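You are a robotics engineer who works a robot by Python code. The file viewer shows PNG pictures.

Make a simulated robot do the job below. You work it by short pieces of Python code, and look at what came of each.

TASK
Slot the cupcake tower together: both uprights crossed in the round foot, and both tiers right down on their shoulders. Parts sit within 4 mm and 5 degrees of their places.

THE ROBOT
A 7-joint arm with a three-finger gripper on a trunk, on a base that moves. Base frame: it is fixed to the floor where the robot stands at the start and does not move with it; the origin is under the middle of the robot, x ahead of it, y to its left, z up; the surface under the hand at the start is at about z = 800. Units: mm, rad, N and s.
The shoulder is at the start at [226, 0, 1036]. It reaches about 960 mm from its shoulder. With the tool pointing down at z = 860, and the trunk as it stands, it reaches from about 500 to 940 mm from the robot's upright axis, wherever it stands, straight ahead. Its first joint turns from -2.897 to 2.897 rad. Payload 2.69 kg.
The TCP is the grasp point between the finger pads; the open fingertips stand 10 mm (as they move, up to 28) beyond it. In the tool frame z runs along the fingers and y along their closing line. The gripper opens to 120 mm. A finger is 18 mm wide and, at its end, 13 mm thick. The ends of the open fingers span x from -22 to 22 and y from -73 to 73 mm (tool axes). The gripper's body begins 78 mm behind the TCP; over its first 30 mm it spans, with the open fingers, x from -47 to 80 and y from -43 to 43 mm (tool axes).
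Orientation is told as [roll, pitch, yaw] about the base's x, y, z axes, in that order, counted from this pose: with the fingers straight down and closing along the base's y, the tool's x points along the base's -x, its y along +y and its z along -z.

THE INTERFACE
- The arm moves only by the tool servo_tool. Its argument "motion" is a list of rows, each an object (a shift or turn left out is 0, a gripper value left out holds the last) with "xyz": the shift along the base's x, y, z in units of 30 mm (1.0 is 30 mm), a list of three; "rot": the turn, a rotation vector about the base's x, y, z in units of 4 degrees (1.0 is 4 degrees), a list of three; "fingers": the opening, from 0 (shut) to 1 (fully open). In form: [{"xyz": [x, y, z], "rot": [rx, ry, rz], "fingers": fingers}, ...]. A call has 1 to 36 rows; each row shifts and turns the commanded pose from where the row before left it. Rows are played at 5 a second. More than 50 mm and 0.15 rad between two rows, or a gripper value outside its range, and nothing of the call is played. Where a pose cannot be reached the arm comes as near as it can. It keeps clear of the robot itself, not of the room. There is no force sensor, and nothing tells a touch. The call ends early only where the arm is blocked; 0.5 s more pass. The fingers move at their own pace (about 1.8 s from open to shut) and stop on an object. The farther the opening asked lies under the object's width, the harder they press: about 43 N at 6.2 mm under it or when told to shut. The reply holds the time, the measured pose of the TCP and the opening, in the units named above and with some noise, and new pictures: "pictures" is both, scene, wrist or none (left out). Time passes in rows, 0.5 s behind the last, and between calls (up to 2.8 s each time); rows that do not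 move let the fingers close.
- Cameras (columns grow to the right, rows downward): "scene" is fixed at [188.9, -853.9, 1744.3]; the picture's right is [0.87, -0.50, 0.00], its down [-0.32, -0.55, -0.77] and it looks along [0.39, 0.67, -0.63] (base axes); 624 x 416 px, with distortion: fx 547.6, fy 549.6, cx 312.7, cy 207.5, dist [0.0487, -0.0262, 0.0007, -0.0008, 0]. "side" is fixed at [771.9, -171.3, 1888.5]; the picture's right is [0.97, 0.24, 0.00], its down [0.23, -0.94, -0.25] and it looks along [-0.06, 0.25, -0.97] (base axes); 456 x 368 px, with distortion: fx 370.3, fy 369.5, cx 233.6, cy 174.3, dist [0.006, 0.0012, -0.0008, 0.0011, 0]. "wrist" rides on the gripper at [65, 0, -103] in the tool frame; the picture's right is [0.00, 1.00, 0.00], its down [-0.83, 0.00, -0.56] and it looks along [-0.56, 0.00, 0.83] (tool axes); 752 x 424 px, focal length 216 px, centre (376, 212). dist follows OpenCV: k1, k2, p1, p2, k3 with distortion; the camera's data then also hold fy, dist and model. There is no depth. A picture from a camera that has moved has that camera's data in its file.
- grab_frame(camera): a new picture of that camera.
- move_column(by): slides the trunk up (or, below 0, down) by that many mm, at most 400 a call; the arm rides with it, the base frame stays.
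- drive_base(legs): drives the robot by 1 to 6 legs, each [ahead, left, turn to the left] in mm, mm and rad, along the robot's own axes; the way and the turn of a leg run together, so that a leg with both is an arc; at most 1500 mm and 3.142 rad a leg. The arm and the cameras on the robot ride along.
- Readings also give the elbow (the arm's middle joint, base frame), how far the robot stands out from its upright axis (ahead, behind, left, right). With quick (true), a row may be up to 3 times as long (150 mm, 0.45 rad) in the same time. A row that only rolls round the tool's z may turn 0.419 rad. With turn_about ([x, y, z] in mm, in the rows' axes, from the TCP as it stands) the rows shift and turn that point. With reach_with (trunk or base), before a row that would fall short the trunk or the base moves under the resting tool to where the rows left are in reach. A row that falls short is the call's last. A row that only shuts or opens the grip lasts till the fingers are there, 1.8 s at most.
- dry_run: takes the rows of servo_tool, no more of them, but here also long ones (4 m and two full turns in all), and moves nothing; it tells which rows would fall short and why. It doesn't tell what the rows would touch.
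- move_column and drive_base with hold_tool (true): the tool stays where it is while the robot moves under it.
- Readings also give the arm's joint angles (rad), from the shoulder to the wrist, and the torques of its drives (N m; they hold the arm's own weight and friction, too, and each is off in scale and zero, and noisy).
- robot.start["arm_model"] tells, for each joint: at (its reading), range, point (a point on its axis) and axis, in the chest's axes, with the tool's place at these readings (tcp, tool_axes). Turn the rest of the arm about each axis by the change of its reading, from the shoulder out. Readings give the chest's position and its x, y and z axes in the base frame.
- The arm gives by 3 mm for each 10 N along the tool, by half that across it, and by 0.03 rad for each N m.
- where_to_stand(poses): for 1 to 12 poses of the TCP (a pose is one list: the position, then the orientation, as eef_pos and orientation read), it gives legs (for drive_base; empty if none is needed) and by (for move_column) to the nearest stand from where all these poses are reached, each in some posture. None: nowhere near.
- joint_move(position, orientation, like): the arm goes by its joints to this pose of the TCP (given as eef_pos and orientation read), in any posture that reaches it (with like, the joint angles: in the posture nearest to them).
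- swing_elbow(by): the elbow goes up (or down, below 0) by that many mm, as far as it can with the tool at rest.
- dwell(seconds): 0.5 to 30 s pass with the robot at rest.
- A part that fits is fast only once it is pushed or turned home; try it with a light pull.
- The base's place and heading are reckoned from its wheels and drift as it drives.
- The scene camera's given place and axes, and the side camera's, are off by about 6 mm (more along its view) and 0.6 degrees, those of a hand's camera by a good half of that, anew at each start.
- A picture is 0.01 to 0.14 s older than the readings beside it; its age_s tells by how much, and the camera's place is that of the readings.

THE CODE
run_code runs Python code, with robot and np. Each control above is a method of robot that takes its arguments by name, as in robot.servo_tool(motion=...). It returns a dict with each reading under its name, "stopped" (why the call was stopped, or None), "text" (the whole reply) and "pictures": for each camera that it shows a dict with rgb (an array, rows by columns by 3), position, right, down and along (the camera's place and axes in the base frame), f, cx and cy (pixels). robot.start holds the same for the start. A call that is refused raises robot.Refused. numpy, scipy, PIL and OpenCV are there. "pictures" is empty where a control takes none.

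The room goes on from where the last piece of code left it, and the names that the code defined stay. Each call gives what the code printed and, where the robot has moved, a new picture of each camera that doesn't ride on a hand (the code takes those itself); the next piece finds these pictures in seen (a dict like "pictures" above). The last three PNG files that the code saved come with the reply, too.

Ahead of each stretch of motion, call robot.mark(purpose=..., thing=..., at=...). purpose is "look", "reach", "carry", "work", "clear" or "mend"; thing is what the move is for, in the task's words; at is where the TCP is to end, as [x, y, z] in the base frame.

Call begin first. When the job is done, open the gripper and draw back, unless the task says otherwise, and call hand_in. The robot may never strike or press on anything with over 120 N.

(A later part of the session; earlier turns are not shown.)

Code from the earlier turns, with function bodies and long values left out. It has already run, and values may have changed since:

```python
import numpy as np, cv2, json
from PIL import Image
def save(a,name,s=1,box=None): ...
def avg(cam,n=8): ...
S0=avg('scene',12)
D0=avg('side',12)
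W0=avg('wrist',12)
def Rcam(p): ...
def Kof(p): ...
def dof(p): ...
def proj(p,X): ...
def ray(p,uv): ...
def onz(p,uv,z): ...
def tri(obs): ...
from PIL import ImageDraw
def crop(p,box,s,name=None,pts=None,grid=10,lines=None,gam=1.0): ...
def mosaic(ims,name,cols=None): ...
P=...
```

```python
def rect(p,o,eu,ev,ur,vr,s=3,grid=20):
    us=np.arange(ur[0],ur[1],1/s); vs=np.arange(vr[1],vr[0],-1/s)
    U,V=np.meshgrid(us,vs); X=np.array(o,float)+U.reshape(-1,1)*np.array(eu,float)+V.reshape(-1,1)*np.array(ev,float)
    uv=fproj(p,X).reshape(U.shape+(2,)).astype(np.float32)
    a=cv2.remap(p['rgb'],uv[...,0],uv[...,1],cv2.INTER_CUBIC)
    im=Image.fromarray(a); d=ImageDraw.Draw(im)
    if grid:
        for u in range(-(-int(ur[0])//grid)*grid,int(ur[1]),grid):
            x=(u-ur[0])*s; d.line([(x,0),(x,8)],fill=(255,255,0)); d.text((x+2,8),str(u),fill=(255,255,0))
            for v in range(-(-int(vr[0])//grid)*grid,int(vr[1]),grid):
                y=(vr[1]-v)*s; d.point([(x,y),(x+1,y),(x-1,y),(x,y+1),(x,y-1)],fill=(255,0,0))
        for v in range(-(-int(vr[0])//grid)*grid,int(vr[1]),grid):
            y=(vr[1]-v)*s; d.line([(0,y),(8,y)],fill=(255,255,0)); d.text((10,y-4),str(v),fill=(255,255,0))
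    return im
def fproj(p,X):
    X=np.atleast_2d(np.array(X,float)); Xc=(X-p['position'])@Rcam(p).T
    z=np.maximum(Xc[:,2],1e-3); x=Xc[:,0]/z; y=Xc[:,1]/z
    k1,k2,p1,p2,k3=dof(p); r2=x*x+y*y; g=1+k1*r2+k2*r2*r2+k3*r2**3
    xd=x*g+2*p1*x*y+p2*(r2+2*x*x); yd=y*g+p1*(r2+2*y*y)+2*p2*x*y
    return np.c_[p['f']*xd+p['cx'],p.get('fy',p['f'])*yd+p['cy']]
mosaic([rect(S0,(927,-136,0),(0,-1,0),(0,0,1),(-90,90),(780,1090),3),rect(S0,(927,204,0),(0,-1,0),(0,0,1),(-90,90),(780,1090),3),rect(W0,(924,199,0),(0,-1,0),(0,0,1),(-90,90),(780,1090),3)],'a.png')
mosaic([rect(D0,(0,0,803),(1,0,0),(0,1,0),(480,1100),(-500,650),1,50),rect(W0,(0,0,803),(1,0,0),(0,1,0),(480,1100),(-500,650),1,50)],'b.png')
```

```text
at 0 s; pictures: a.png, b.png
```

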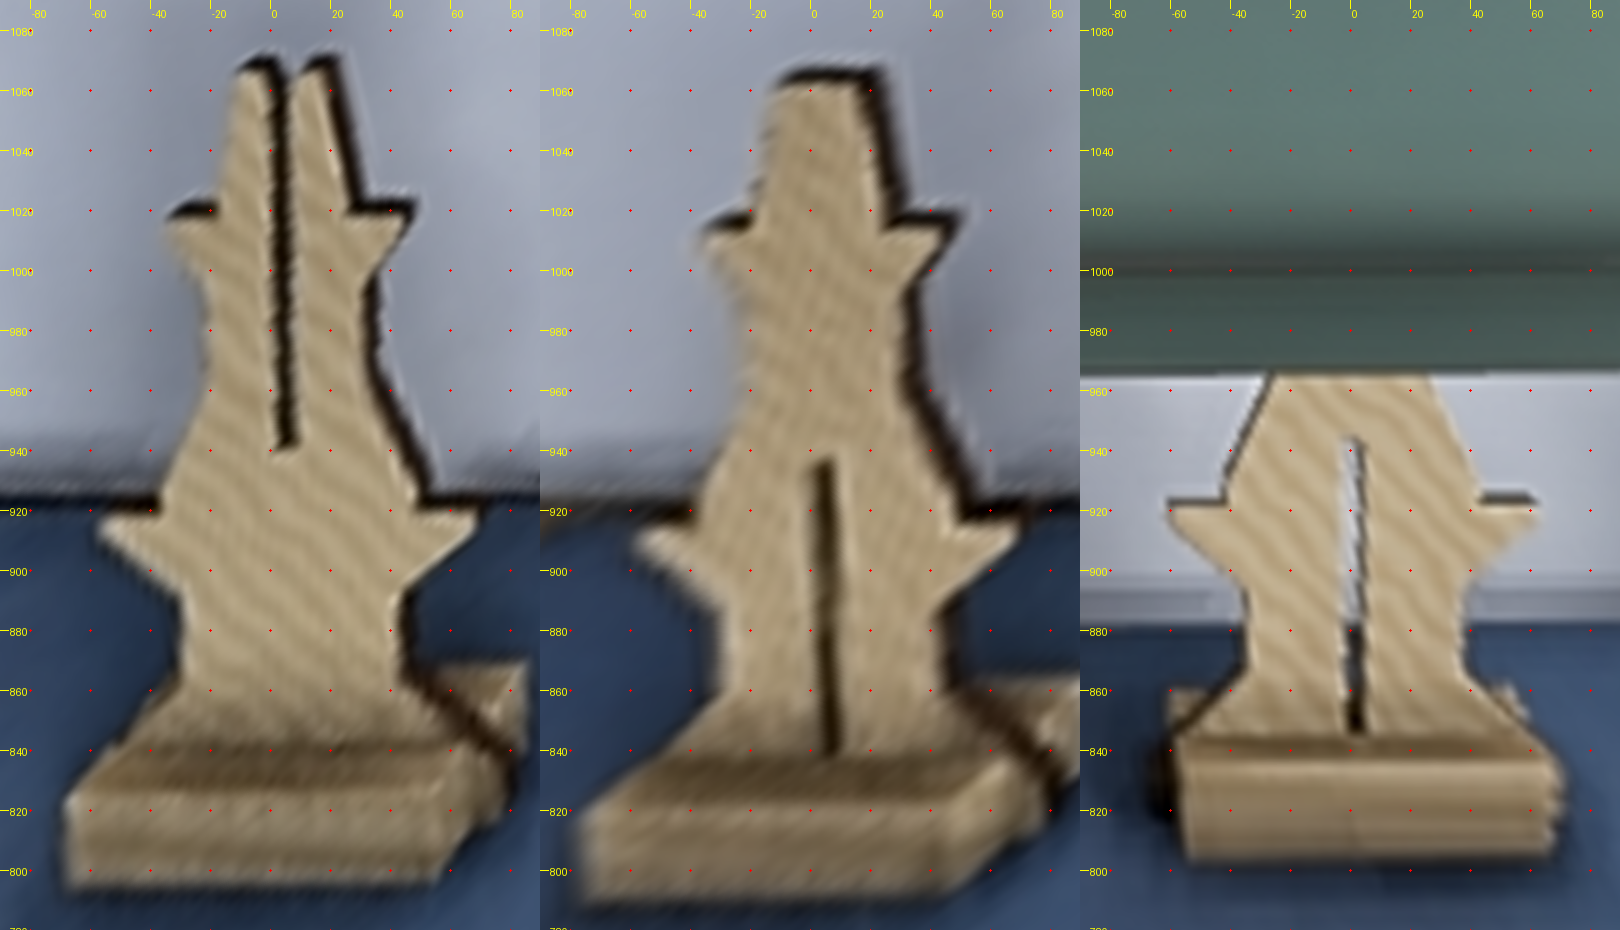

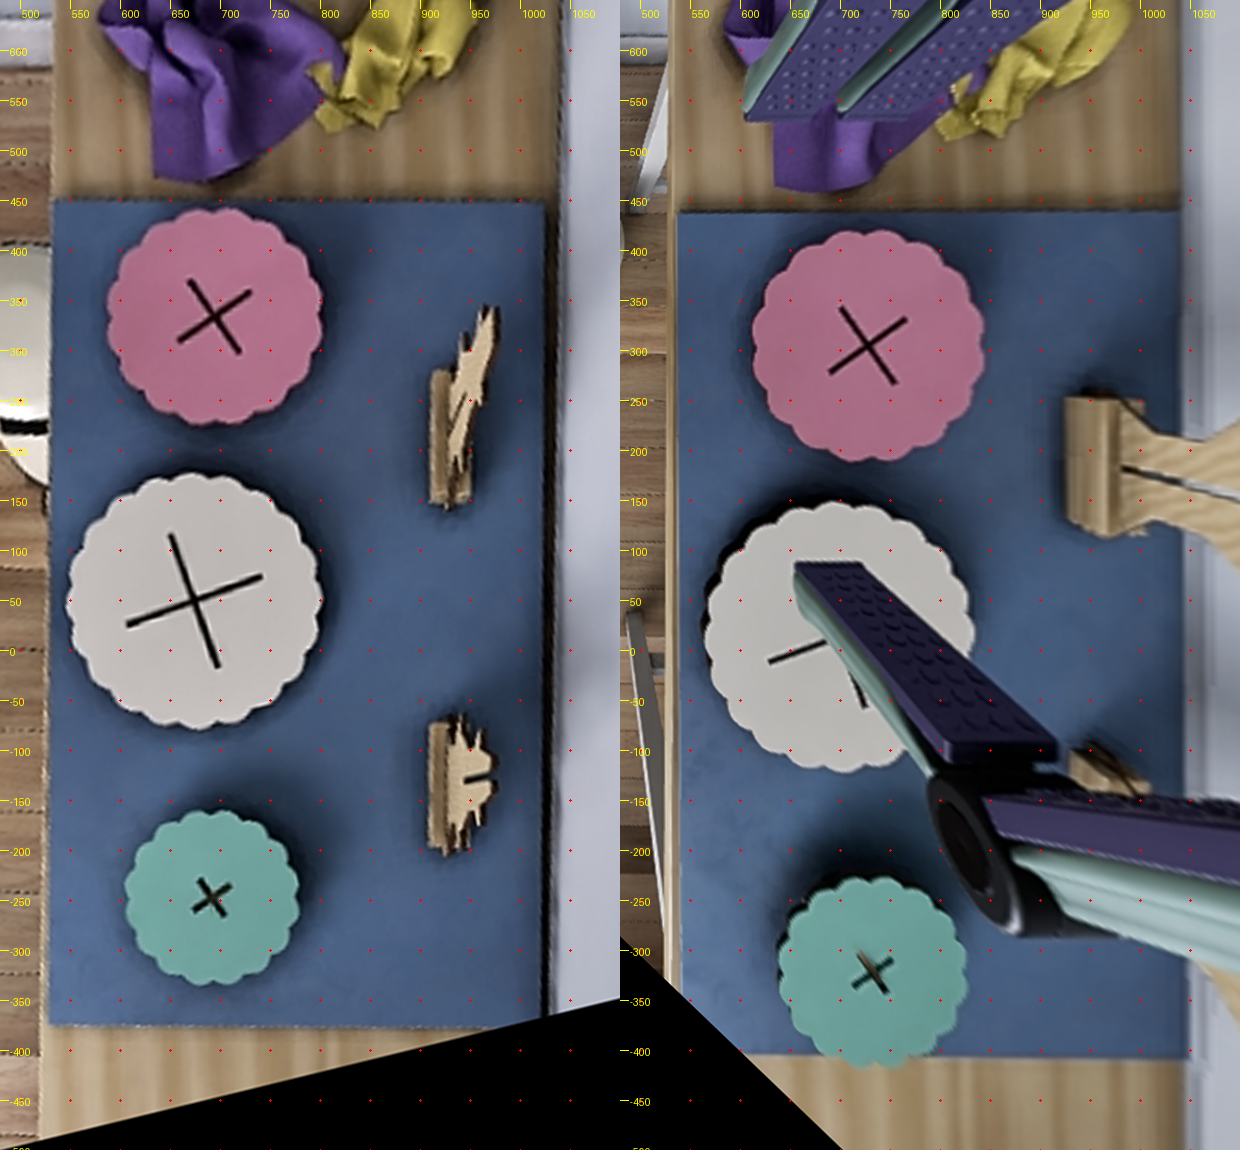

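```python
mosaic([crop(S0,(125,0,225,135),8),crop(D0,(135,0,215,80),8)],'a.png')
crop(S0,(0,0,260,416),3,'b.png',grid=50)
from scipy.spatial.transform import Rotation as Rot
from scipy.optimize import least_squares
AM=robot.start['arm_model']; q0=np.array(AM['at']); QR=np.array(AM['range']); JP=np.array(AM['point']); JA=np.array(AM['axis']); JA/=np.linalg.norm(JA,axis=1,keepdims=True)
T0p=np.array(AM['tcp']); T0R=np.array(AM['tool_axes']).T
def fk(q,chest=(126.1,-0.8,1035.8),full=False):
    R=np.eye(3); t=np.zeros(3); pts=[]
    for i in range(7):
        pts.append(R@JP[i]+t+chest)
        Ri=Rot.from_rotvec(JA[i]*(q[i]-q0[i])).as_matrix()
        t=R@(JP[i]-Ri@JP[i])+t; R=R@Ri
    if full: return R@T0p+t+chest,R@T0R,np.array(pts)
    return R@T0p+t+chest,R@T0R
RD=np.diag([-1.,1,-1])
def ori2R(o): return Rot.from_euler('xyz',o).as_matrix()@RD
def R2ori(R): return Rot.from_matrix(R@RD).as_euler('xyz')
print(fk(q0,full=True))
print(np.linalg.norm(JP[3]-JP[1]),np.linalg.norm(JP[5]-JP[3]))
for q4 in (0.035,0.5,1,2,2.565):
    q=q0.copy(); q[3]=q4; pts=fk(q,full=True)[2]; print(q4,np.linalg.norm(pts[5]-pts[1]))
```

```text
(array([ 512.1,  321.1, 1100.9]), array([[-1.,  0.,  0.],
       [ 0.,  1.,  0.],
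       [-0.,  0., -1.]]), array([[ 226.1,   -0.8, 1135.8],
       [ 226.1,   -0.8, 1035.8],
       [ 204.2,   97.4, 1075.1],
       [ 184.6,  327.2, 1182.5],
       [ 287.6,  346.9, 1241.9],
       [ 512. ,  320.9, 1336.3],
       [ 512. ,  321. , 1266.3]]))
361.7003455901031 361.78016805789673
0.035 721.1594813824162
0.5 715.0976190579746
1 665.6981714940182
2 448.37445595420843
2.565 272.3261807186472
at 0 s; pictures: a.png, b.png
```

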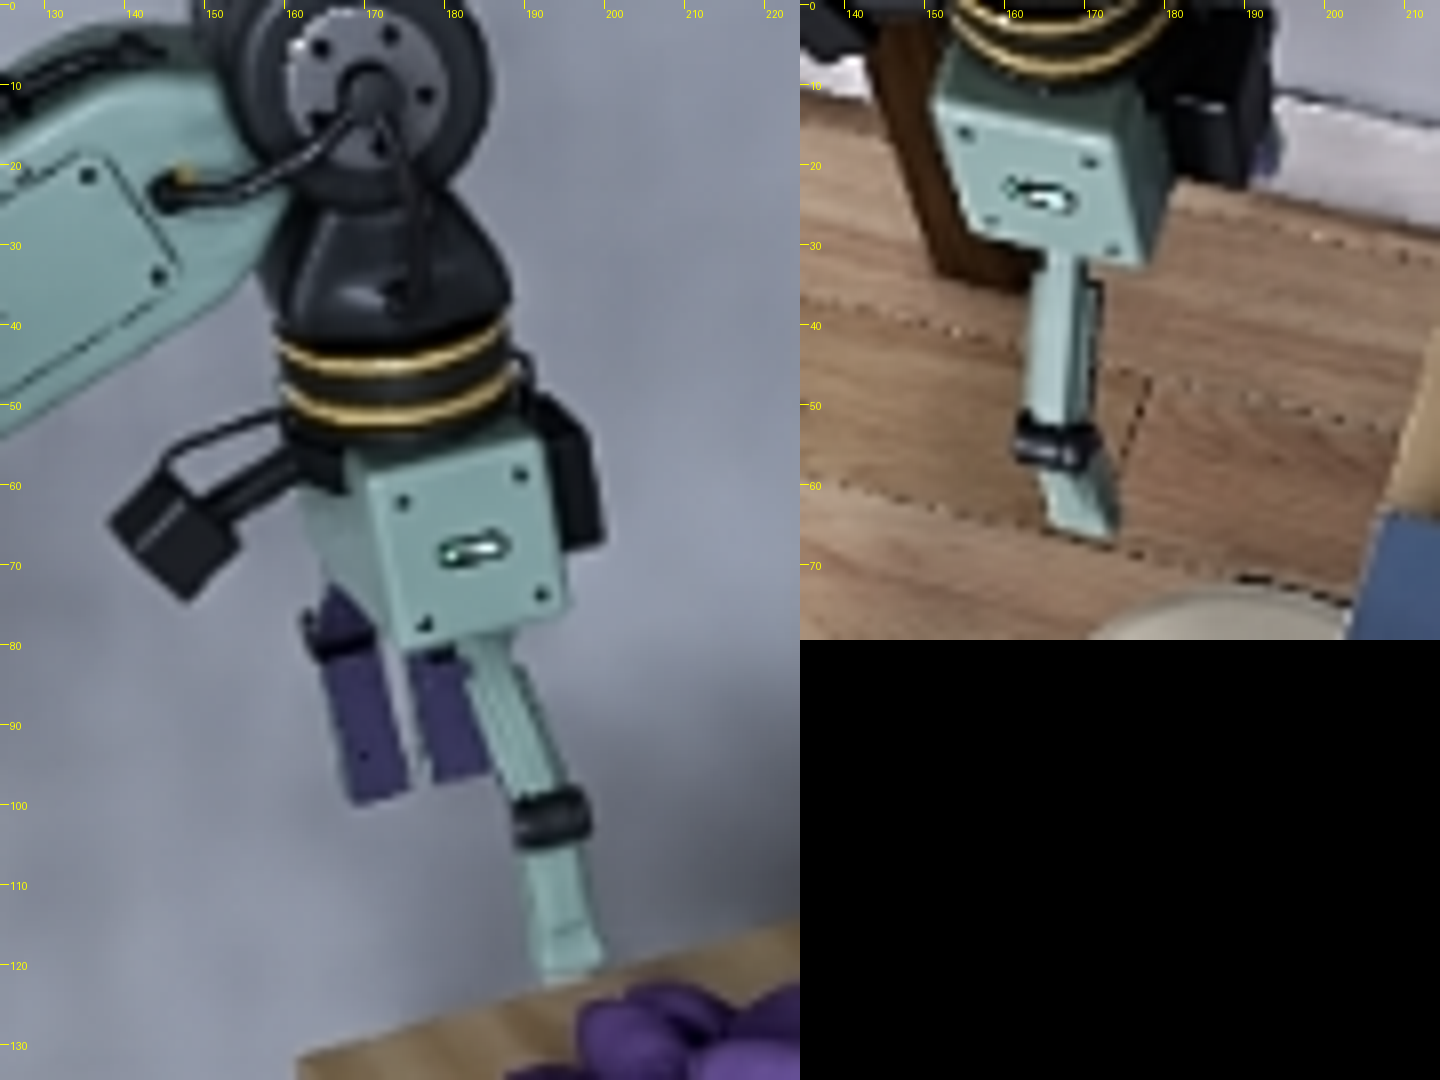

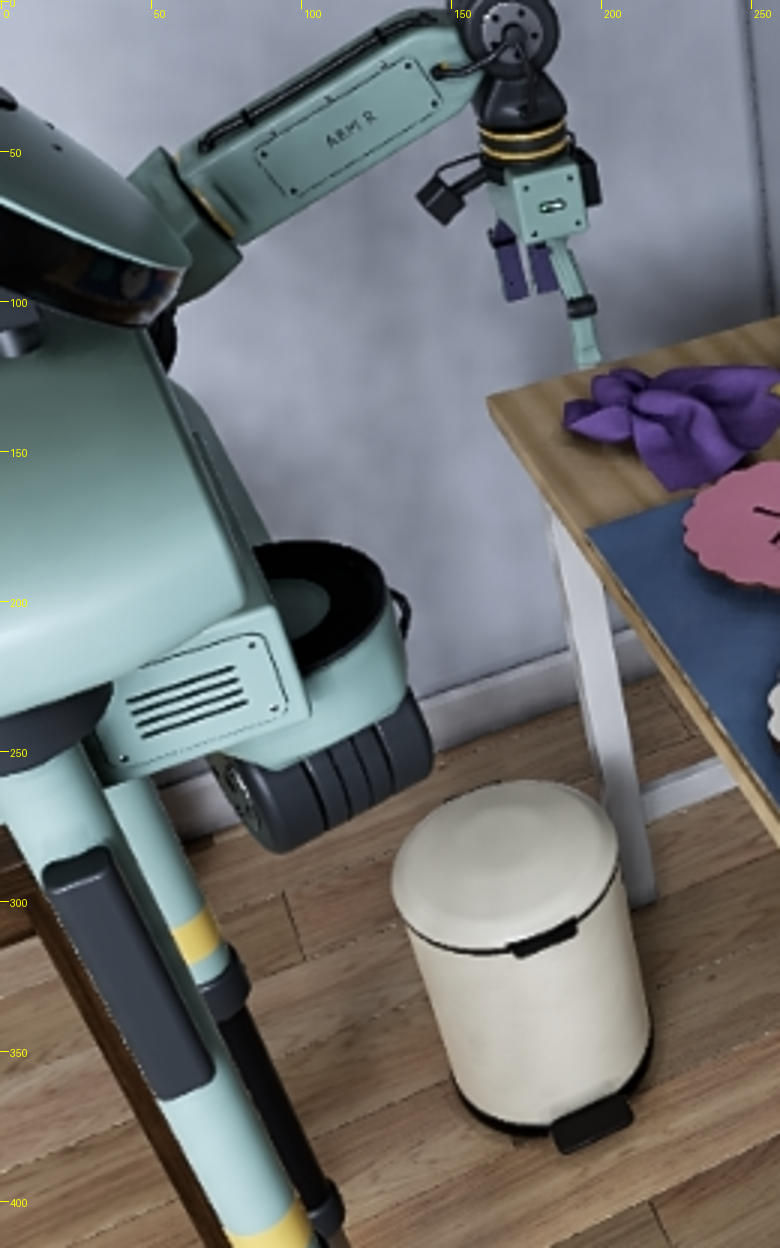

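```python
pts=fk(q0,full=True)[2]; pts=np.vstack([pts,fk(q0)[0]])
print(fproj(S0,pts)); print(fproj(D0,pts))
mosaic([crop(S0,(0,0,624,416),2,pts=fproj(S0,pts),lines=[fproj(S0,pts)],grid=50),crop(D0,(0,0,456,368),3,pts=fproj(D0,pts),lines=[fproj(D0,pts)],grid=50)],'a.png',1)
print('bin',tri([(S0,(168,287)),(W0,(436,48))]))
for uv in [(79,169),(126,178),(108,233),(62,218)]: print(onz(D0,[uv],0))
```

```text
[[ 88.84 201.79]
 [102.68 243.49]
 [ 73.52 202.26]
 [ 25.09 103.96]
 [ 67.2   62.67]
 [167.7    2.69]
 [173.23  35.13]
 [184.73 102.71]]
[[  7.58 130.22]
 [ 31.97 145.38]
 [ 29.88 100.21]
 [ 33.99 -13.28]
 [ 68.7  -32.05]
 [158.64 -37.29]
 [165.55  -8.91]
 [177.75  41.07]]
bin (array([398.55, 512.85, 334.5 ]), [array([-1.21,  0.12]), array([-0.56,  1.5 ])])
[[-146.78  141.53    0.  ]]
[[109.88 153.75   0.  ]]
[[ 110.05 -142.34    0.  ]]
[[-142.76 -125.63    0.  ]]
at 0 s; pictures: a.png
```

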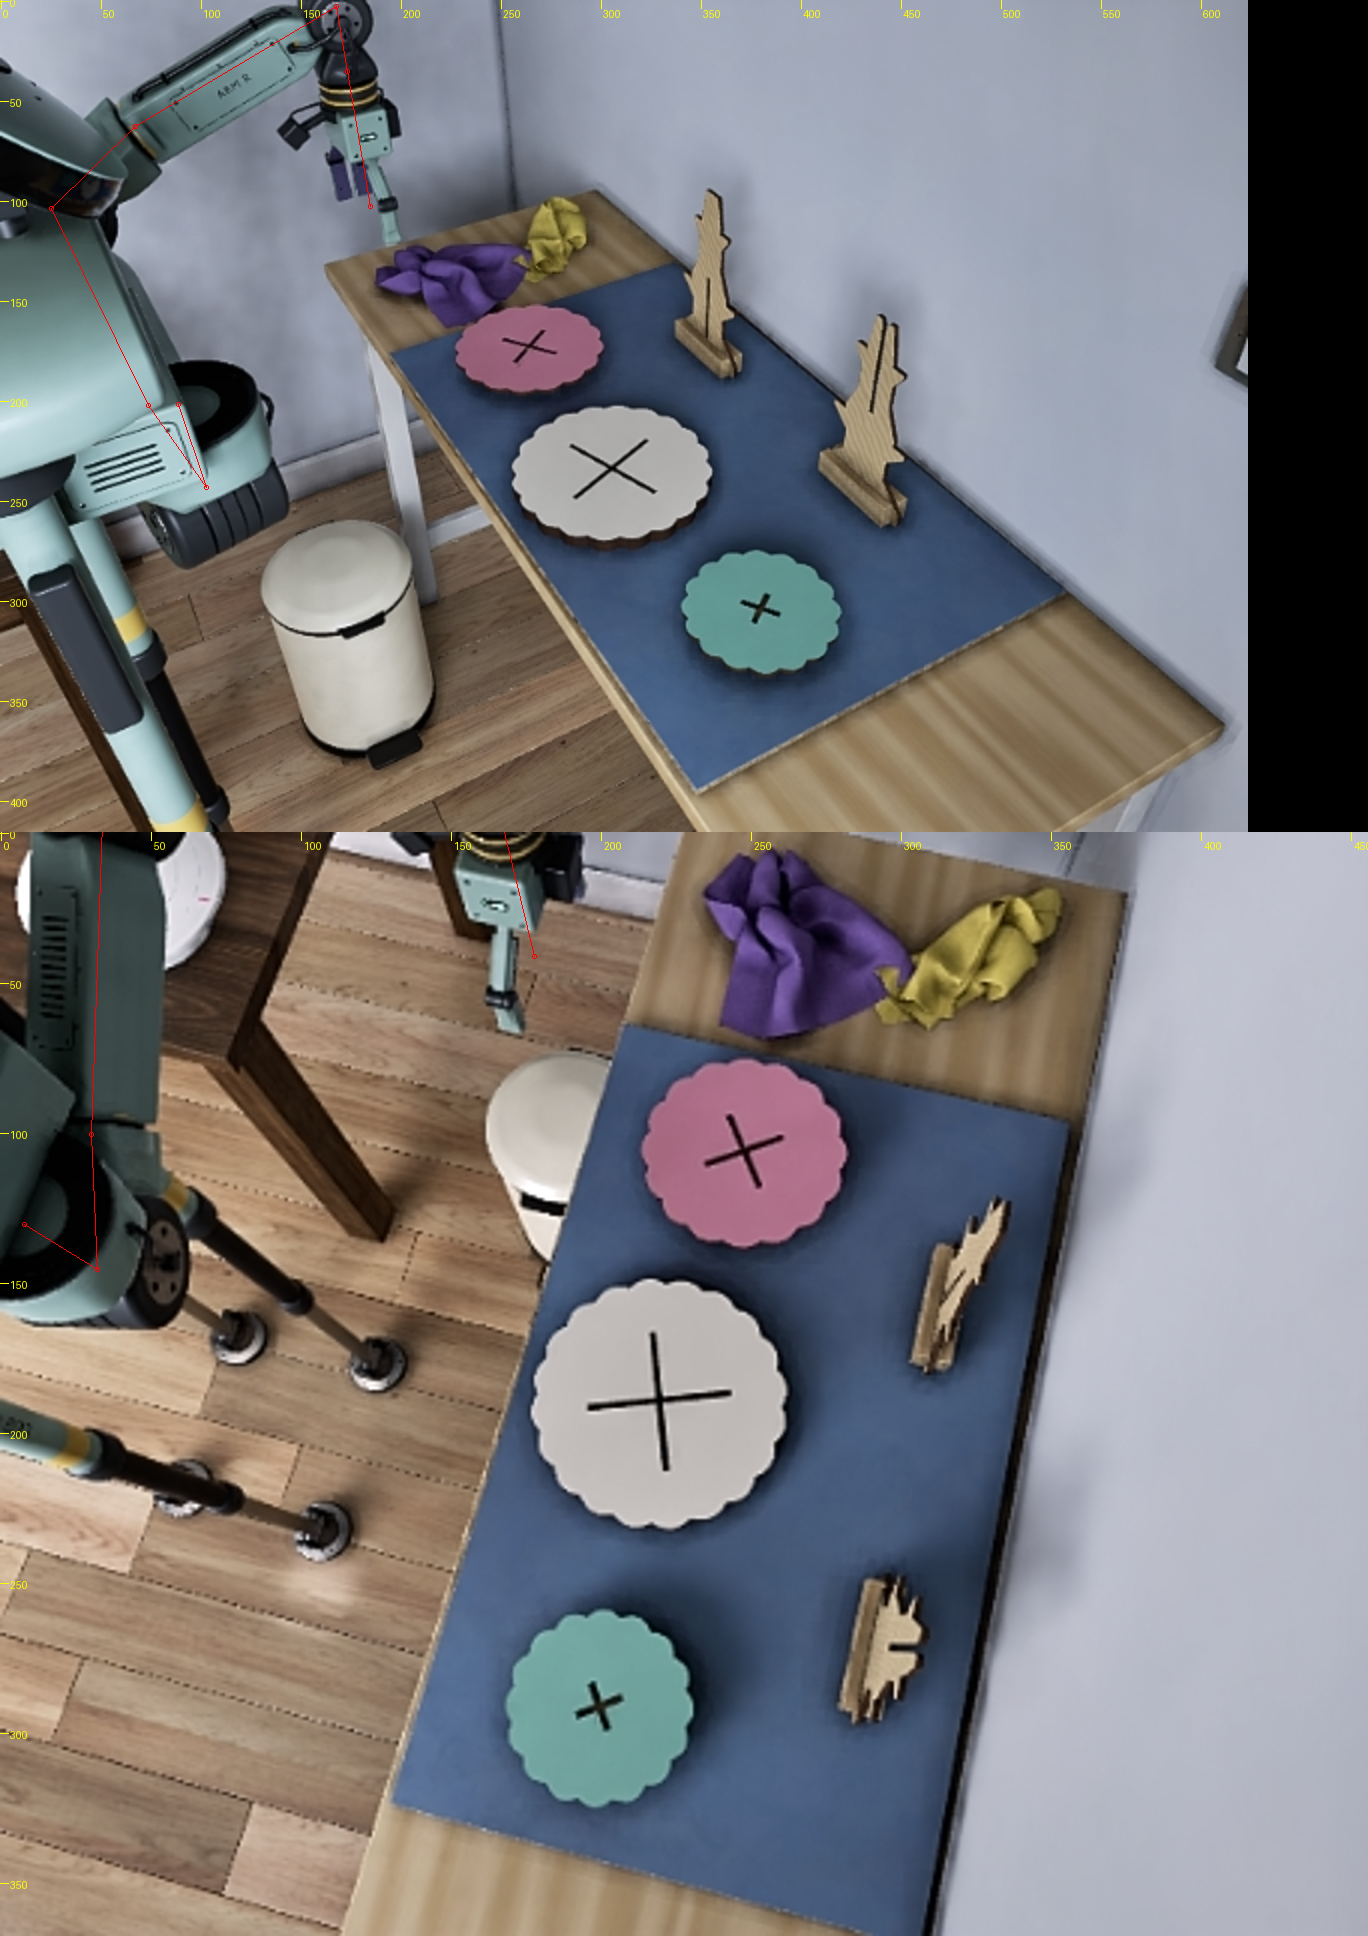

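```python
from scipy.ndimage import map_coordinates, gaussian_filter1d
def samp(p,uv):
    a=p['rgb'].astype(float); sh=uv.shape[:-1]; uv=uv.reshape(-1,2)
    return np.stack([map_coordinates(a[...,c],[uv[:,1],uv[:,0]],order=1,mode='nearest') for c in range(3)],-1).reshape(sh+(3,))
def polar(p,cuv,z,r0,r1,ang0):
    c=onz(p,[cuv],z)[0]; th=np.radians(np.arange(0,360,0.5)); rs=np.arange(r0,r1,0.2)
    X=c+np.stack([np.outer(np.cos(th+ang0),rs),np.outer(np.sin(th+ang0),rs),np.zeros((len(th),len(rs)))],-1)
    I=samp(p,fproj(p,X.reshape(-1,3)).reshape(len(th),len(rs),2))
    g=I[...,0]+I[...,1]; dg=gaussian_filter1d(g,4,axis=1,order=1); r=rs[dg.argmin(1)]
    F=np.fft.rfft(r)/len(r); N=np.abs(F[8:40]).argmax()+8
    print('c',c,'mean r',r.mean(),'N',N,'amp',[(round(2*abs(F[k*N]),2),round(np.degrees(np.angle(F[k*N])),1)) for k in (1,2,3,4)],'low',2*np.abs(F[1:4]))
    return Image.fromarray(I.transpose(1,0,2)[::-1].astype(np.uint8)).resize((1440,len(rs)))
ims=[polar(W0,(368,216.2),842,85,115,np.radians(35)),polar(D0,(247.6,105.7),842,85,115,np.radians(35)),polar(D0,(219.4,188.8),828,105,140,np.radians(20.1)),polar(S0,(305.6,233.6),828,105,140,np.radians(20.1)),polar(D0,(199.4,291),842,70,100,np.radians(34.7)),polar(S0,(379.8,303.7),842,70,100,np.radians(34.7))]
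mosaic(ims,'a.png',1)
```

```text
c [699.39 306.43 842.  ] mean r 103.49555555555582 N 16 amp [(np.float64(2.49), np.float64(-4.3)), (np.float64(0.44), np.float64(172.1)), (np.float64(0.15), np.float64(-21.2)), (np.float64(0.07), np.float64(139.6))] low [1.   0.24 0.05]
c [696.98 316.06 842.  ] mean r 102.8644444444447 N 16 amp [(np.float64(2.29), np.float64(5.3)), (np.float64(0.52), np.float64(-177.9)), (np.float64(0.17), np.float64(24.3)), (np.float64(0.07), np.float64(-130.6))] low [0.25 0.17 0.04]
c [676.17  45.08 828.  ] mean r 123.08305555555582 N 20 amp [(np.float64(2.44), np.float64(4.0)), (np.float64(0.4), np.float64(-161.6)), (np.float64(0.15), np.float64(30.2)), (np.float64(0.07), np.float64(-168.5))] low [0.54 0.03 0.08]
c [680.41  33.82 828.  ] mean r 122.46277777777803 N 20 amp [(np.float64(2.41), np.float64(-13.2)), (np.float64(0.44), np.float64(163.6)), (np.float64(0.14), np.float64(-17.6)), (np.float64(0.09), np.float64(142.6))] low [0.26 1.14 0.12]
c [ 694.68 -244.7   842.  ] mean r 82.91888888888909 N 16 amp [(np.float64(2.34), np.float64(-1.8)), (np.float64(0.4), np.float64(179.2)), (np.float64(0.09), np.float64(6.5)), (np.float64(0.04), np.float64(158.1))] low [0.16 0.1  0.03]
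c [ 701.24 -252.62  842.  ] mean r 82.88250000000018 N 16 amp [(np.float64(2.43), np.float64(-12.4)), (np.float64(0.43), np.float64(157.4)), (np.float64(0.23), np.float64(-42.6)), (np.float64(0.09), np.float64(104.7))] low [0.32 0.5  0.07]
at 0 s; pictures: a.png
```

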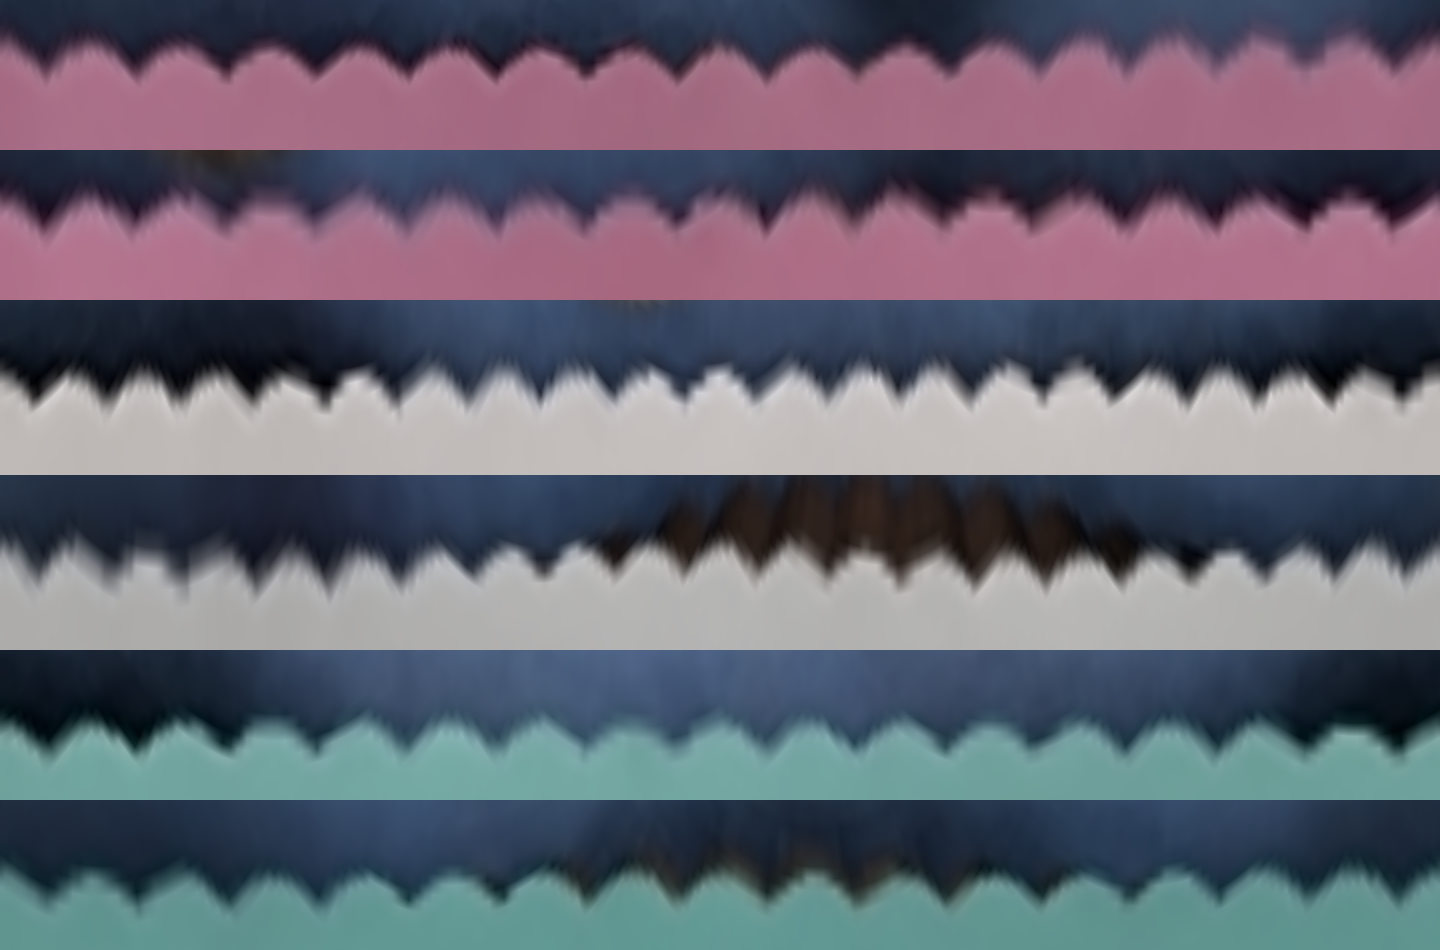

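```python
lib = r'''
import numpy as np, cv2
from scipy.spatial.transform import Rotation as Rot
from scipy.ndimage import map_coordinates, gaussian_filter1d
PAR={}; PRI={}
def setp(name,val,sig,mean=None):
    PAR[name]=np.array(val,float); PRI[name]=(np.array(val if mean is None else mean,float),np.ones(len(val))*np.array(sig,float))
def rv(v): return cv2.Rodrigues(np.array(v,float))[0]
def Rz(a): return rv([0,0,a])
VIEWS={}
def addview(name,p,kind,objs,epoch=0,noise=(0.5,0.1)):
    VIEWS[name]=dict(p=p,kind=kind,objs=list(objs),epoch=epoch,R=Rcam(p),meas={},excl=[],img=p['rgb'].astype(np.float32))
    if kind=='wrist': setp('n_'+name,np.zeros(6),[noise[0]]*3+[noise[1]]*3)
def campose(v,P,name):
    R=v['R']; c=np.array(v['p']['position'],float); d=P['cam_'+v['kind']]
    c=c+R.T@d[:3]; R=rv(np.radians(d[3:6])).T@R
    if v['kind']=='wrist':
        n=P['n_'+name]; c=c+n[:3]; R=R@rv(np.radians(n[3:])).T
        if v['epoch']:
            e=P['ep%d'%v['epoch']]; Re=rv(np.radians(e[3:6])); c=Re@(c-PIV)+PIV+e[:3]; R=R@Re.T
    return c,R
PIV=np.array([700.,0,900])
def vcam(name,P=None):
    P=P or PAR; v=VIEWS[name]; c,R=campose(v,P,name); q=dict(v['p']); q.update(position=c,right=R[0],down=R[1],along=R[2])
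    s=1+P['cam_'+v['kind']][6]/100; q['f']=q['f']*s
    if 'fy' in q: q['fy']=q['fy']*s
    return q
def vproj(name,X,P):
    v=VIEWS[name]; p=v['p']; c,R=campose(v,P,name); Xc=(X-c)@R.T
    z=np.maximum(Xc[:,2],1.); x=Xc[:,0]/z; y=Xc[:,1]/z
    if 'dist' in p:
        k1,k2,p1,p2,k3=p['dist']; r2=x*x+y*y; g=1+k1*r2+k2*r2*r2
        x,y=x*g+2*p1*x*y+p2*(r2+2*x*x),y*g+p1*(r2+2*y*y)+2*p2*x*y
    s=1+P['cam_'+v['kind']][6]/100; o=P['pp_'+v['kind']]
    return np.c_[p['f']*s*x+p['cx']+o[0],p.get('fy',p['f'])*s*y+p['cy']+o[1]]
def pose6(a):
    return a[:3],rv(np.radians([a[4],a[5],0]))@Rz(np.radians(a[3]))
DN={'W':20,'P':16,'G':16}
def discpts(o,P):
    k=o[0]; N=DN[k]; R,dep,L=P['sh_'+k]; c,Ro=pose6(P[o])
    th=(np.arange(N)[:,None]+np.linspace(-.42,.42,11)[None]).ravel()*2*np.pi/N
    f=lambda t:(R-dep*(1-np.abs(np.cos(N*t/2))))[:,None]*np.c_[np.cos(t),np.sin(t),0*t]
    X=f(th); T=f(th+1e-3)-X; T/=np.linalg.norm(T,axis=1,keepdims=True); Nn=np.c_[T[:,1],-T[:,0],0*th]
    s=np.arange(9,L-4,3.) if k!='G' else np.array([9.,12,15,18])
    s=np.arange(9,{'W':66,'P':39,'G':19}[k],3.)
    Xs=[];Ts=[];Ns=[]
    for a in ((1,0),(0,1),(-1,0),(0,-1)):
        a=np.array([a[0],a[1],0.]); Xs.append(s[:,None]*a); Ts.append(np.tile(a,(len(s),1))); Ns.append(np.tile([a[1],-a[0],0],(len(s),1)))
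    typ=np.r_[np.zeros(len(X)),np.ones(4*len(s))]
    return np.vstack([X]+Xs)@Ro.T+c,np.vstack([T]+Ts)@Ro.T,np.vstack([Nn]+Ns)@Ro.T,typ
def profile(k,P):
    # right half, bottom to top, z=0 at the lower shoulder
    w0,zb,z1,w1,z2,z3,w2,z4,w3,z5,w4,z6,z7,w5,z8,z9,w6,zt,w7,sw,zs,t=P['sh_U']
    h=[(w0,zb),(w0,z1),(w1,z2),(w1,z3),(w2,z4),(w2,0),(w3,0),(w3,z5),(w4,z6),(w4,z7),(w5,z8),(w5,z9),(w6,z9),(w7,zt)]
    if k=='A': h=[(0,zb)]+h+[(sw,zt),(sw,zs),(0,zs)]
    else: h=[(0,zs),(sw,zs),(sw,zb)]+h+[(0,zt)]
    h=np.array(h); return np.vstack([h[1:-1],h[1:-1][::-1]*[-1,1]])
def uppose(o,P): return pose6(P[o])
NSEG={}
def uppts(o,P,side):
    k=o[0]; pl=profile(k,P); t=P['sh_U'][-1]; c,Ro=uppose(o,P)
    e=np.roll(pl,-1,0)-pl; Ln=np.linalg.norm(e,axis=1)
    if k not in NSEG:
        idx=[];fr=[]
        for i,l in enumerate(Ln):
            if l<9: continue
            n=max(1,int((l-6)/3)); idx+=[i]*n; fr+=list((3+(np.arange(n)+.5)/n*(l-6))/l)
        NSEG[k]=(np.array(idx),np.array(fr))
    idx,fr=NSEG[k]; q=pl[idx]+e[idx]*fr[:,None]; T=e[idx]/Ln[idx,None]; z=0*fr
    X=np.c_[q[:,0],z+side*t/2,q[:,1]]; Tt=np.c_[T[:,0],z,T[:,1]]; Nn=np.c_[T[:,1],z,-T[:,0]]
    return X@Ro.T+c,Tt@Ro.T,Nn@Ro.T,z+2,q
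def matpts(P):
    x0,x1,y0,y1,z,a=P['M']; s=np.linspace(.03,.97,40); o=0*s
    X=np.vstack([np.c_[x0+o,y0+(y1-y0)*s,o],np.c_[x0+(x1-x0)*s,y1+o,o],np.c_[x0+(x1-x0)*s,y0+o,o]])
    T=np.repeat([[0,1.,0],[1,0,0],[1,0,0]],40,0); Nn=np.repeat([[-1.,0,0],[0,1,0],[0,-1,0]],40,0)
    Ro=Rz(np.radians(a)); return (X-[700,0,0])@Ro.T+[700,0,z],T@Ro.T,Nn@Ro.T,np.zeros(120)+3
def objpts(o,P,side=1):
    if o[0] in 'WPG': return discpts(o,P)
    if o[0] in 'AB': return uppts(o,P,side)[:4]
    return matpts(P)
def sampl(img,uv):
    return cv2.remap(img,uv[...,0].astype(np.float32),uv[...,1].astype(np.float32),cv2.INTER_CUBIC,borderMode=cv2.BORDER_REPLICATE)
LUM=np.array([.3,.59,.11])
def isclass(c,k):
    r,g,b=c[...,0],c[...,1],c[...,2]; l=c@LUM
    if k=='W': return (l>120)&(abs(r-b)<22)&(abs(r-g)<16)
    if k=='P': return (r-g>25)&(r-b>8)&(l>70)
    if k=='G': return (g-r>28)&(g-b>-8)&(l>90)
    if k=='U': return (r-b>18)&(l>85)&(g>b)
    if k=='M': return (b-r>18)&(b>g+5)
def measure(name,o,rng=3.):
    v=VIEWS[name]; c,R=campose(v,PAR,name); side=1
    if o[0] in 'AB':
        co,Ro=uppose(o,PAR); side=np.sign((c-co)@Ro[:,1])
    X,T,Nn,typ=objpts(o,PAR,side)
    uv=vproj(name,X,PAR); t=vproj(name,X+T*.5,PAR)-uv; nn=(vproj(name,X+Nn*.5,PAR)-uv)*2
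    n=np.c_[t[:,1],-t[:,0]]; n/=np.linalg.norm(n,axis=1,keepdims=True)+1e-9; sc=(n*nn).sum(1); n*=np.sign(sc)[:,None]; sc=abs(sc)
    H,Wd=v['img'].shape[:2]; ok=(uv[:,0]>4)&(uv[:,0]<Wd-5)&(uv[:,1]>4)&(uv[:,1]<H-5)&(((X-c)@R[2])>20)
    st=.125; ss=np.arange(-rng-6,rng+6.01,st); I=sampl(v['img'],np.clip(uv[:,None]+ss[None,:,None]*n[:,None],-5,2000)); L=I@LUM
    off=np.zeros(len(X)); m=np.abs(ss)<=rng; k=o[0] if o[0] not in 'AB' else 'U'; j=lambda d:int(round(d/st))
    G=-gaussian_filter1d(L,3,axis=1,order=1)/st
    if k=='U':
        C=I[...,0]-I[...,2]; GC=-gaussian_filter1d(C,3,axis=1,order=1)/st
        band=((c-X)*Nn).sum(1)>0
        bw=np.abs(((vproj(name,X-Ro[:,1]*side*PAR['sh_U'][-1],PAR)-uv)*n).sum(1))*band
        ok&=sc>.12
        zloc=(X-co)@Ro[:,2]; ok&=zloc>v.get('zmin',{}).get(o,-68)
    for i in np.where(ok)[0]:
        if typ[i]==1:
            w=3.3*sc[i]
            if w>4.5: ok[i]=False; continue
            g=-gaussian_filter1d(L[i],max(w*.6,.4)/st); a=np.argmax(np.where(m,g,-1e9)); h=j(w+1.6)
            if a-h<0 or a+h>=len(ss) or not(isclass(I[i,a-h],k) and isclass(I[i,a+h],k)) or L[i,a]>.4*L[i,a-h]: ok[i]=False; continue
            d=np.clip(.8*min(L[i,a-h],L[i,a+h])-L[i,a-h:a+h+1],0,None); off[i]=(d*ss[a-h:a+h+1]).sum()/d.sum(); continue
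        g=G[i]
        if k=='M': g=gaussian_filter1d(I[i,:,0]-I[i,:,2],4,order=1)/st
        if k=='U' and bw[i]<.8:
            a=np.argmax(np.where(m,GC[i],-1e9))
            if L[i,a-j(2)]-L[i,a+j(2)]<35: g=GC[i]
        a=np.argmax(np.where(m,g,-1e9))
        if g[a]<10 or not m[a-1] or not m[a+1] or not isclass(I[i,a-j(2)],k): ok[i]=False; continue
        if k in 'WPG' and (L[i,a+j(2)]>.8*L[i,a-j(2)]): ok[i]=False; continue
        if k=='M' and I[i,a+j(3),0]-I[i,a+j(3),2]<10: ok[i]=False; continue
        lo,hi=a-j(1.25),a+j(1.25)+1; d=np.clip(g[lo:hi]-.3*g[a],0,None); off[i]=(d*ss[lo:hi]).sum()/d.sum()
    for e in v['excl']:
        if len(e)==4 or e[4]==o[0]: ok&=~((uv[:,0]>e[0])&(uv[:,0]<e[2])&(uv[:,1]>e[1])&(uv[:,1]<e[3]))
    if 'mask' in v:
        ui=np.clip(uv.round().astype(int),0,[Wd-1,H-1]); ok&=~v['mask'][ui[:,1],ui[:,0]]
    idx=np.where(ok)[0]
    # weight: samples closer than ~2.5 px are not independent
    sp=np.linalg.norm(t,axis=1)*6; w=np.sqrt(np.clip(sp/3.,0.1,1))/np.where(typ==0,.3,np.where(typ==1,.25,np.where(typ==2,.45,.8)))
    v['meas'][o]=dict(idx=idx,uv=(uv+off[:,None]*n)[idx],n=n[idx],side=side,w=w[idx],typ=typ[idx])
def resid(name,o,P):
    m=VIEWS[name]['meas'][o]
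    if len(m['idx'])==0: return np.zeros(0)
    X=objpts(o,P,m['side'])[0][m['idx']]
    r=((vproj(name,X,P)-m['uv'])*m['n']).sum(1)
    return r+P['bias_'+VIEWS[name]['kind']][0]*((m['typ']==0)|(m['typ']==2))
def deps(name,o):
    v=VIEWS[name]; d=['cam_'+v['kind'],'pp_'+v['kind'],'bias_'+v['kind'],o]
    if v['kind']=='wrist':
        d.append('n_'+name)
        if v['epoch']: d.append('ep%d'%v['epoch'])
    if o[0] in 'WPG': d.append('sh_'+o[0])
    if o[0] in 'AB': d.append('sh_U')
    return d
COV={}
def solve(views=None,free=None,rngs=(3,2,1.5),its=3,remeasure=None,verbose=True):
    views=views or list(VIEWS); blocks=[(n,o) for n in views for o in VIEWS[n]['objs']]
    keys=sorted({k for b in blocks for k in deps(*b)}) if free is None else list(free)
    ofs={};N=0
    for k in keys: ofs[k]=N; N+=len(PAR[k])
    for rng in rngs:
        for n,o in blocks:
            if remeasure is None or n in remeasure or o not in VIEWS[n]['meas']: measure(n,o,rng)
        for it in range(its):
            Hh=np.zeros((N,N)); g=np.zeros(N)
            for k in keys:
                s=slice(ofs[k],ofs[k]+len(PAR[k])); w=1/PRI[k][1]**2; Hh[s,s]+=np.diag(w); g[s]+=w*(PAR[k]-PRI[k][0])
            for n,o in blocks:
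                r=resid(n,o,PAR); ks=[k for k in deps(n,o) if k in ofs]
                if len(r)==0 or not ks: continue
                cols=[];J=[]
                for k in ks:
                    for i in range(len(PAR[k])):
                        if PRI[k][1][i]<1e-3: continue
                        PAR[k][i]+=.01; J.append((resid(n,o,PAR)-r)*100); PAR[k][i]-=.01; cols.append(ofs[k]+i)
                J=np.array(J).T; w=VIEWS[n]['meas'][o]['w']**2/(1+(r/(.25*rng))**2)
                Hh[np.ix_(cols,cols)]+=J.T@(J*w[:,None]); g[cols]+=J.T@(w*r)
            dx=-np.linalg.solve(Hh,g)
            for k in keys: PAR[k]+=dx[ofs[k]:ofs[k]+len(PAR[k])]
    C=np.linalg.inv(Hh)
    for k in keys: COV[k]=np.sqrt(np.diag(C)[ofs[k]:ofs[k]+len(PAR[k])])
    if verbose:
        for n in views: print(n,' '.join('%s:%d/%.2f'%(o,len(r),np.sqrt(np.mean(r**2)) if len(r) else 0) for o in VIEWS[n]['objs'] for r in [resid(n,o,PAR)]))
        for k in keys:
            if verbose>1 or k[:2] not in('pp','bi'): print(k,PAR[k],'+-',COV[k] if len(PAR[k])<9 else '')
def show(name,box,s,objs=None,gam=1.):
    v=VIEWS[name]; im=crop(v['p'],box,s,grid=20 if s>3 else 50,gam=gam); d=ImageDraw.Draw(im); f=lambda q:((q[0]-box[0]+.5)*s,(q[1]-box[1]+.5)*s)
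    for o in objs or v['objs']:
        m=v['meas'].get(o); side=m['side'] if m else 1
        for q in vproj(name,objpts(o,PAR,side)[0],PAR):
            x,y=f(q); d.ellipse([x-1,y-1,x+1,y+1],fill=(255,0,0))
        if m:
            for q in m['uv']:
                x,y=f(q); d.ellipse([x-1,y-1,x+1,y+1],fill=(0,255,0))
    return im
'''
open('lib.py','w').write(lib); exec(lib)
for k,s in (('scene',(5,5,7,.5,.5,.5,.1)),('side',(5,5,7,.5,.5,.5,.1)),('wrist',(2.5,2.5,3,.3,.3,.3,.1))):
    setp('cam_'+k,np.zeros(7),s); setp('bias_'+k,[0],.2); setp('pp_'+k,[-.5,-.5],.3)
setp('sh_W',[125,6,70],[.5,.3,1e-4]); setp('sh_P',[105,6,43],[.5,.3,1e-4]); setp('sh_G',[85,6,22],[.5,.3,1e-4])
setp('W0',[679,39,828,20.1,0,0],[20,20,20,5,.02,.02]); setp('P0',[698.5,309.2,842,35,0,0],[20,20,20,5,.05,.05]); setp('G0',[698.4,-249.4,844,34.7,0,0],[20,20,20,5,.05,.05])
setp('M',[532,1030,-390,443,805,0],[20,1e-4,20,20,20,2])
#            w0  zb   z1  w1  z2  z3 w2 z4 w3 z5 w4 z6 z7 w5 z8 z9 w6 zt  w7 sw zs t
setp('sh_U',[68,-115,-93,36,-57,-29,61,-4,42,7,27,45,74,40,94,98,21,146,15,3.6,22,5.5],[2]*21+[.5])
setp('A0',[926.5,-140,921,90,0,0],[20,20,20,5,2,2]); setp('B0',[926.5,198.5,920,90,0,0],[20,20,20,5,2,2])
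addview('S0',S0,'scene',['W0','P0','G0']); addview('D0',D0,'side',['W0','P0','G0']); addview('W0',W0,'wrist',['W0','P0','G0'])
solve(rngs=(4,3,2))
for n in VIEWS: VIEWS[n]['objs']+=['M']
solve(rngs=(4,2),verbose=0)
for n in VIEWS: VIEWS[n]['objs']+=['A0','B0']
VIEWS['D0']['objs']=['W0','P0','G0','M','A0','B0']
solve(rngs=(3,2,1.5),verbose=2)
mosaic([show('S0',(400,145,470,275),8),show('S0',(325,85,385,200),8),show('W0',(280,255,380,345),6)],'a.png')
mosaic([show('D0',(160,50,360,340),4),show('W0',(20,120,450,370),3)],'b.png',1)
```

```text
S0 W0:296/0.09 P0:215/0.13 G0:192/0.10
D0 W0:296/0.09 P0:216/0.10 G0:192/0.09
W0 W0:208/0.11 P0:216/0.10 G0:153/0.16
G0 [ 696.42 -248.91  841.73   34.95   -0.01   -0.  ] +- [2.53 2.55 2.73 0.21 0.05 0.05]
P0 [696.43 310.23 842.37  34.97   0.02   0.  ] +- [2.53 2.39 2.7  0.21 0.05 0.05]
W0 [676.71  39.57 829.02  20.    -0.01  -0.  ] +- [2.37 2.33 2.69 0.19 0.02 0.02]
cam_scene [ 2.5   1.77 -1.6   0.24 -0.36  0.69 -0.01] +- [3.67 2.83 4.1  0.08 0.14 0.14 0.1 ]
cam_side [ 1.43  2.25  0.56 -0.04 -0.19 -0.23 -0.  ] +- [3.58 3.11 3.25 0.13 0.18 0.19 0.1 ]
cam_wrist [ 1.09 -0.33 -1.08  0.42  0.17  0.36  0.03] +- [2.19 2.22 2.55 0.13 0.14 0.16 0.1 ]
n_W0 [-0.03  0.04  0.02  0.04  0.05 -0.02] +- [0.5 0.5 0.5 0.1 0.1 0.1]
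sh_G [84.92  5.88 22.  ] +- [0.23 0.18 0.  ]
sh_P [104.81   5.92  43.  ] +- [0.28 0.19 0.  ]
sh_W [125.01   5.81  70.  ] +- [0.3  0.17 0.  ]
S0 W0:296/0.09 P0:215/0.13 G0:192/0.10 M:107/0.12 A0:207/0.18 B0:188/0.18
D0 W0:296/0.09 P0:216/0.10 G0:192/0.09 M:109/0.13 A0:156/0.21 B0:106/0.22
W0 W0:208/0.12 P0:216/0.10 G0:153/0.15 M:102/0.09 A0:84/0.20 B0:127/0.31
A0 [ 925.12 -138.99  917.96   90.38    0.07   -0.12] +- [2.5  2.62 2.57 0.36 0.2  0.22]
B0 [925.44 200.09 917.82  90.36  -0.03   0.03] +- [2.5  2.54 2.57 0.44 0.27 0.22]
G0 [ 695.97 -248.15  842.47   34.94   -0.01   -0.01] +- [2.4  2.42 2.58 0.2  0.04 0.04]
M [ 531.6  1030.   -377.88  440.57  810.91   -0.04] +- [2.21 0.   2.59 2.49 2.66 0.18]
P0 [696.25 310.32 842.79  34.96   0.02   0.  ] +- [2.41 2.28 2.59 0.2  0.05 0.05]
W0 [676.4   39.84 829.67  19.99  -0.01  -0.  ] +- [2.25 2.22 2.58 0.19 0.02 0.02]
bias_scene [-0.01] +- [0.06]
bias_side [-0.06] +- [0.06]
bias_wrist [0.09] +- [0.08]
cam_scene [ 2.76  1.55  1.03  0.25 -0.39  0.71 -0.  ] +- [3.52 2.63 3.76 0.07 0.14 0.13 0.1 ]
cam_side [ 0.45  3.96  1.7   0.06 -0.15 -0.2   0.  ] +- [2.95 2.6  3.11 0.09 0.13 0.17 0.1 ]
cam_wrist [ 1.08 -0.11 -1.53  0.43  0.19  0.36  0.02] +- [2.12 2.17 2.45 0.12 0.14 0.16 0.1 ]
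n_W0 [-0.03  0.04  0.03  0.04  0.05 -0.02] +- [0.5 0.5 0.5 0.1 0.1 0.1]
pp_scene [-0.49 -0.49] +- [0.3 0.3]
pp_side [-0.51 -0.52] +- [0.29 0.29]
pp_wrist [-0.57 -0.56] +- [0.26 0.27]
sh_G [84.86  5.85 22.  ] +- [0.21 0.18 0.  ]
sh_P [104.88   5.91  43.  ] +- [0.26 0.19 0.  ]
sh_U [  68.48 -115.    -92.58   35.99  -55.49  -28.18   61.97   -5.1    41.96    6.99   25.73   43.75   75.14   39.3    94.49   99.62   22.53  147.87
   14.33    3.21   21.99    5.5 ] +- 
sh_W [124.97   5.81  70.  ] +- [0.29 0.17 0.  ]
at 0 s; pictures: a.png, b.png
```

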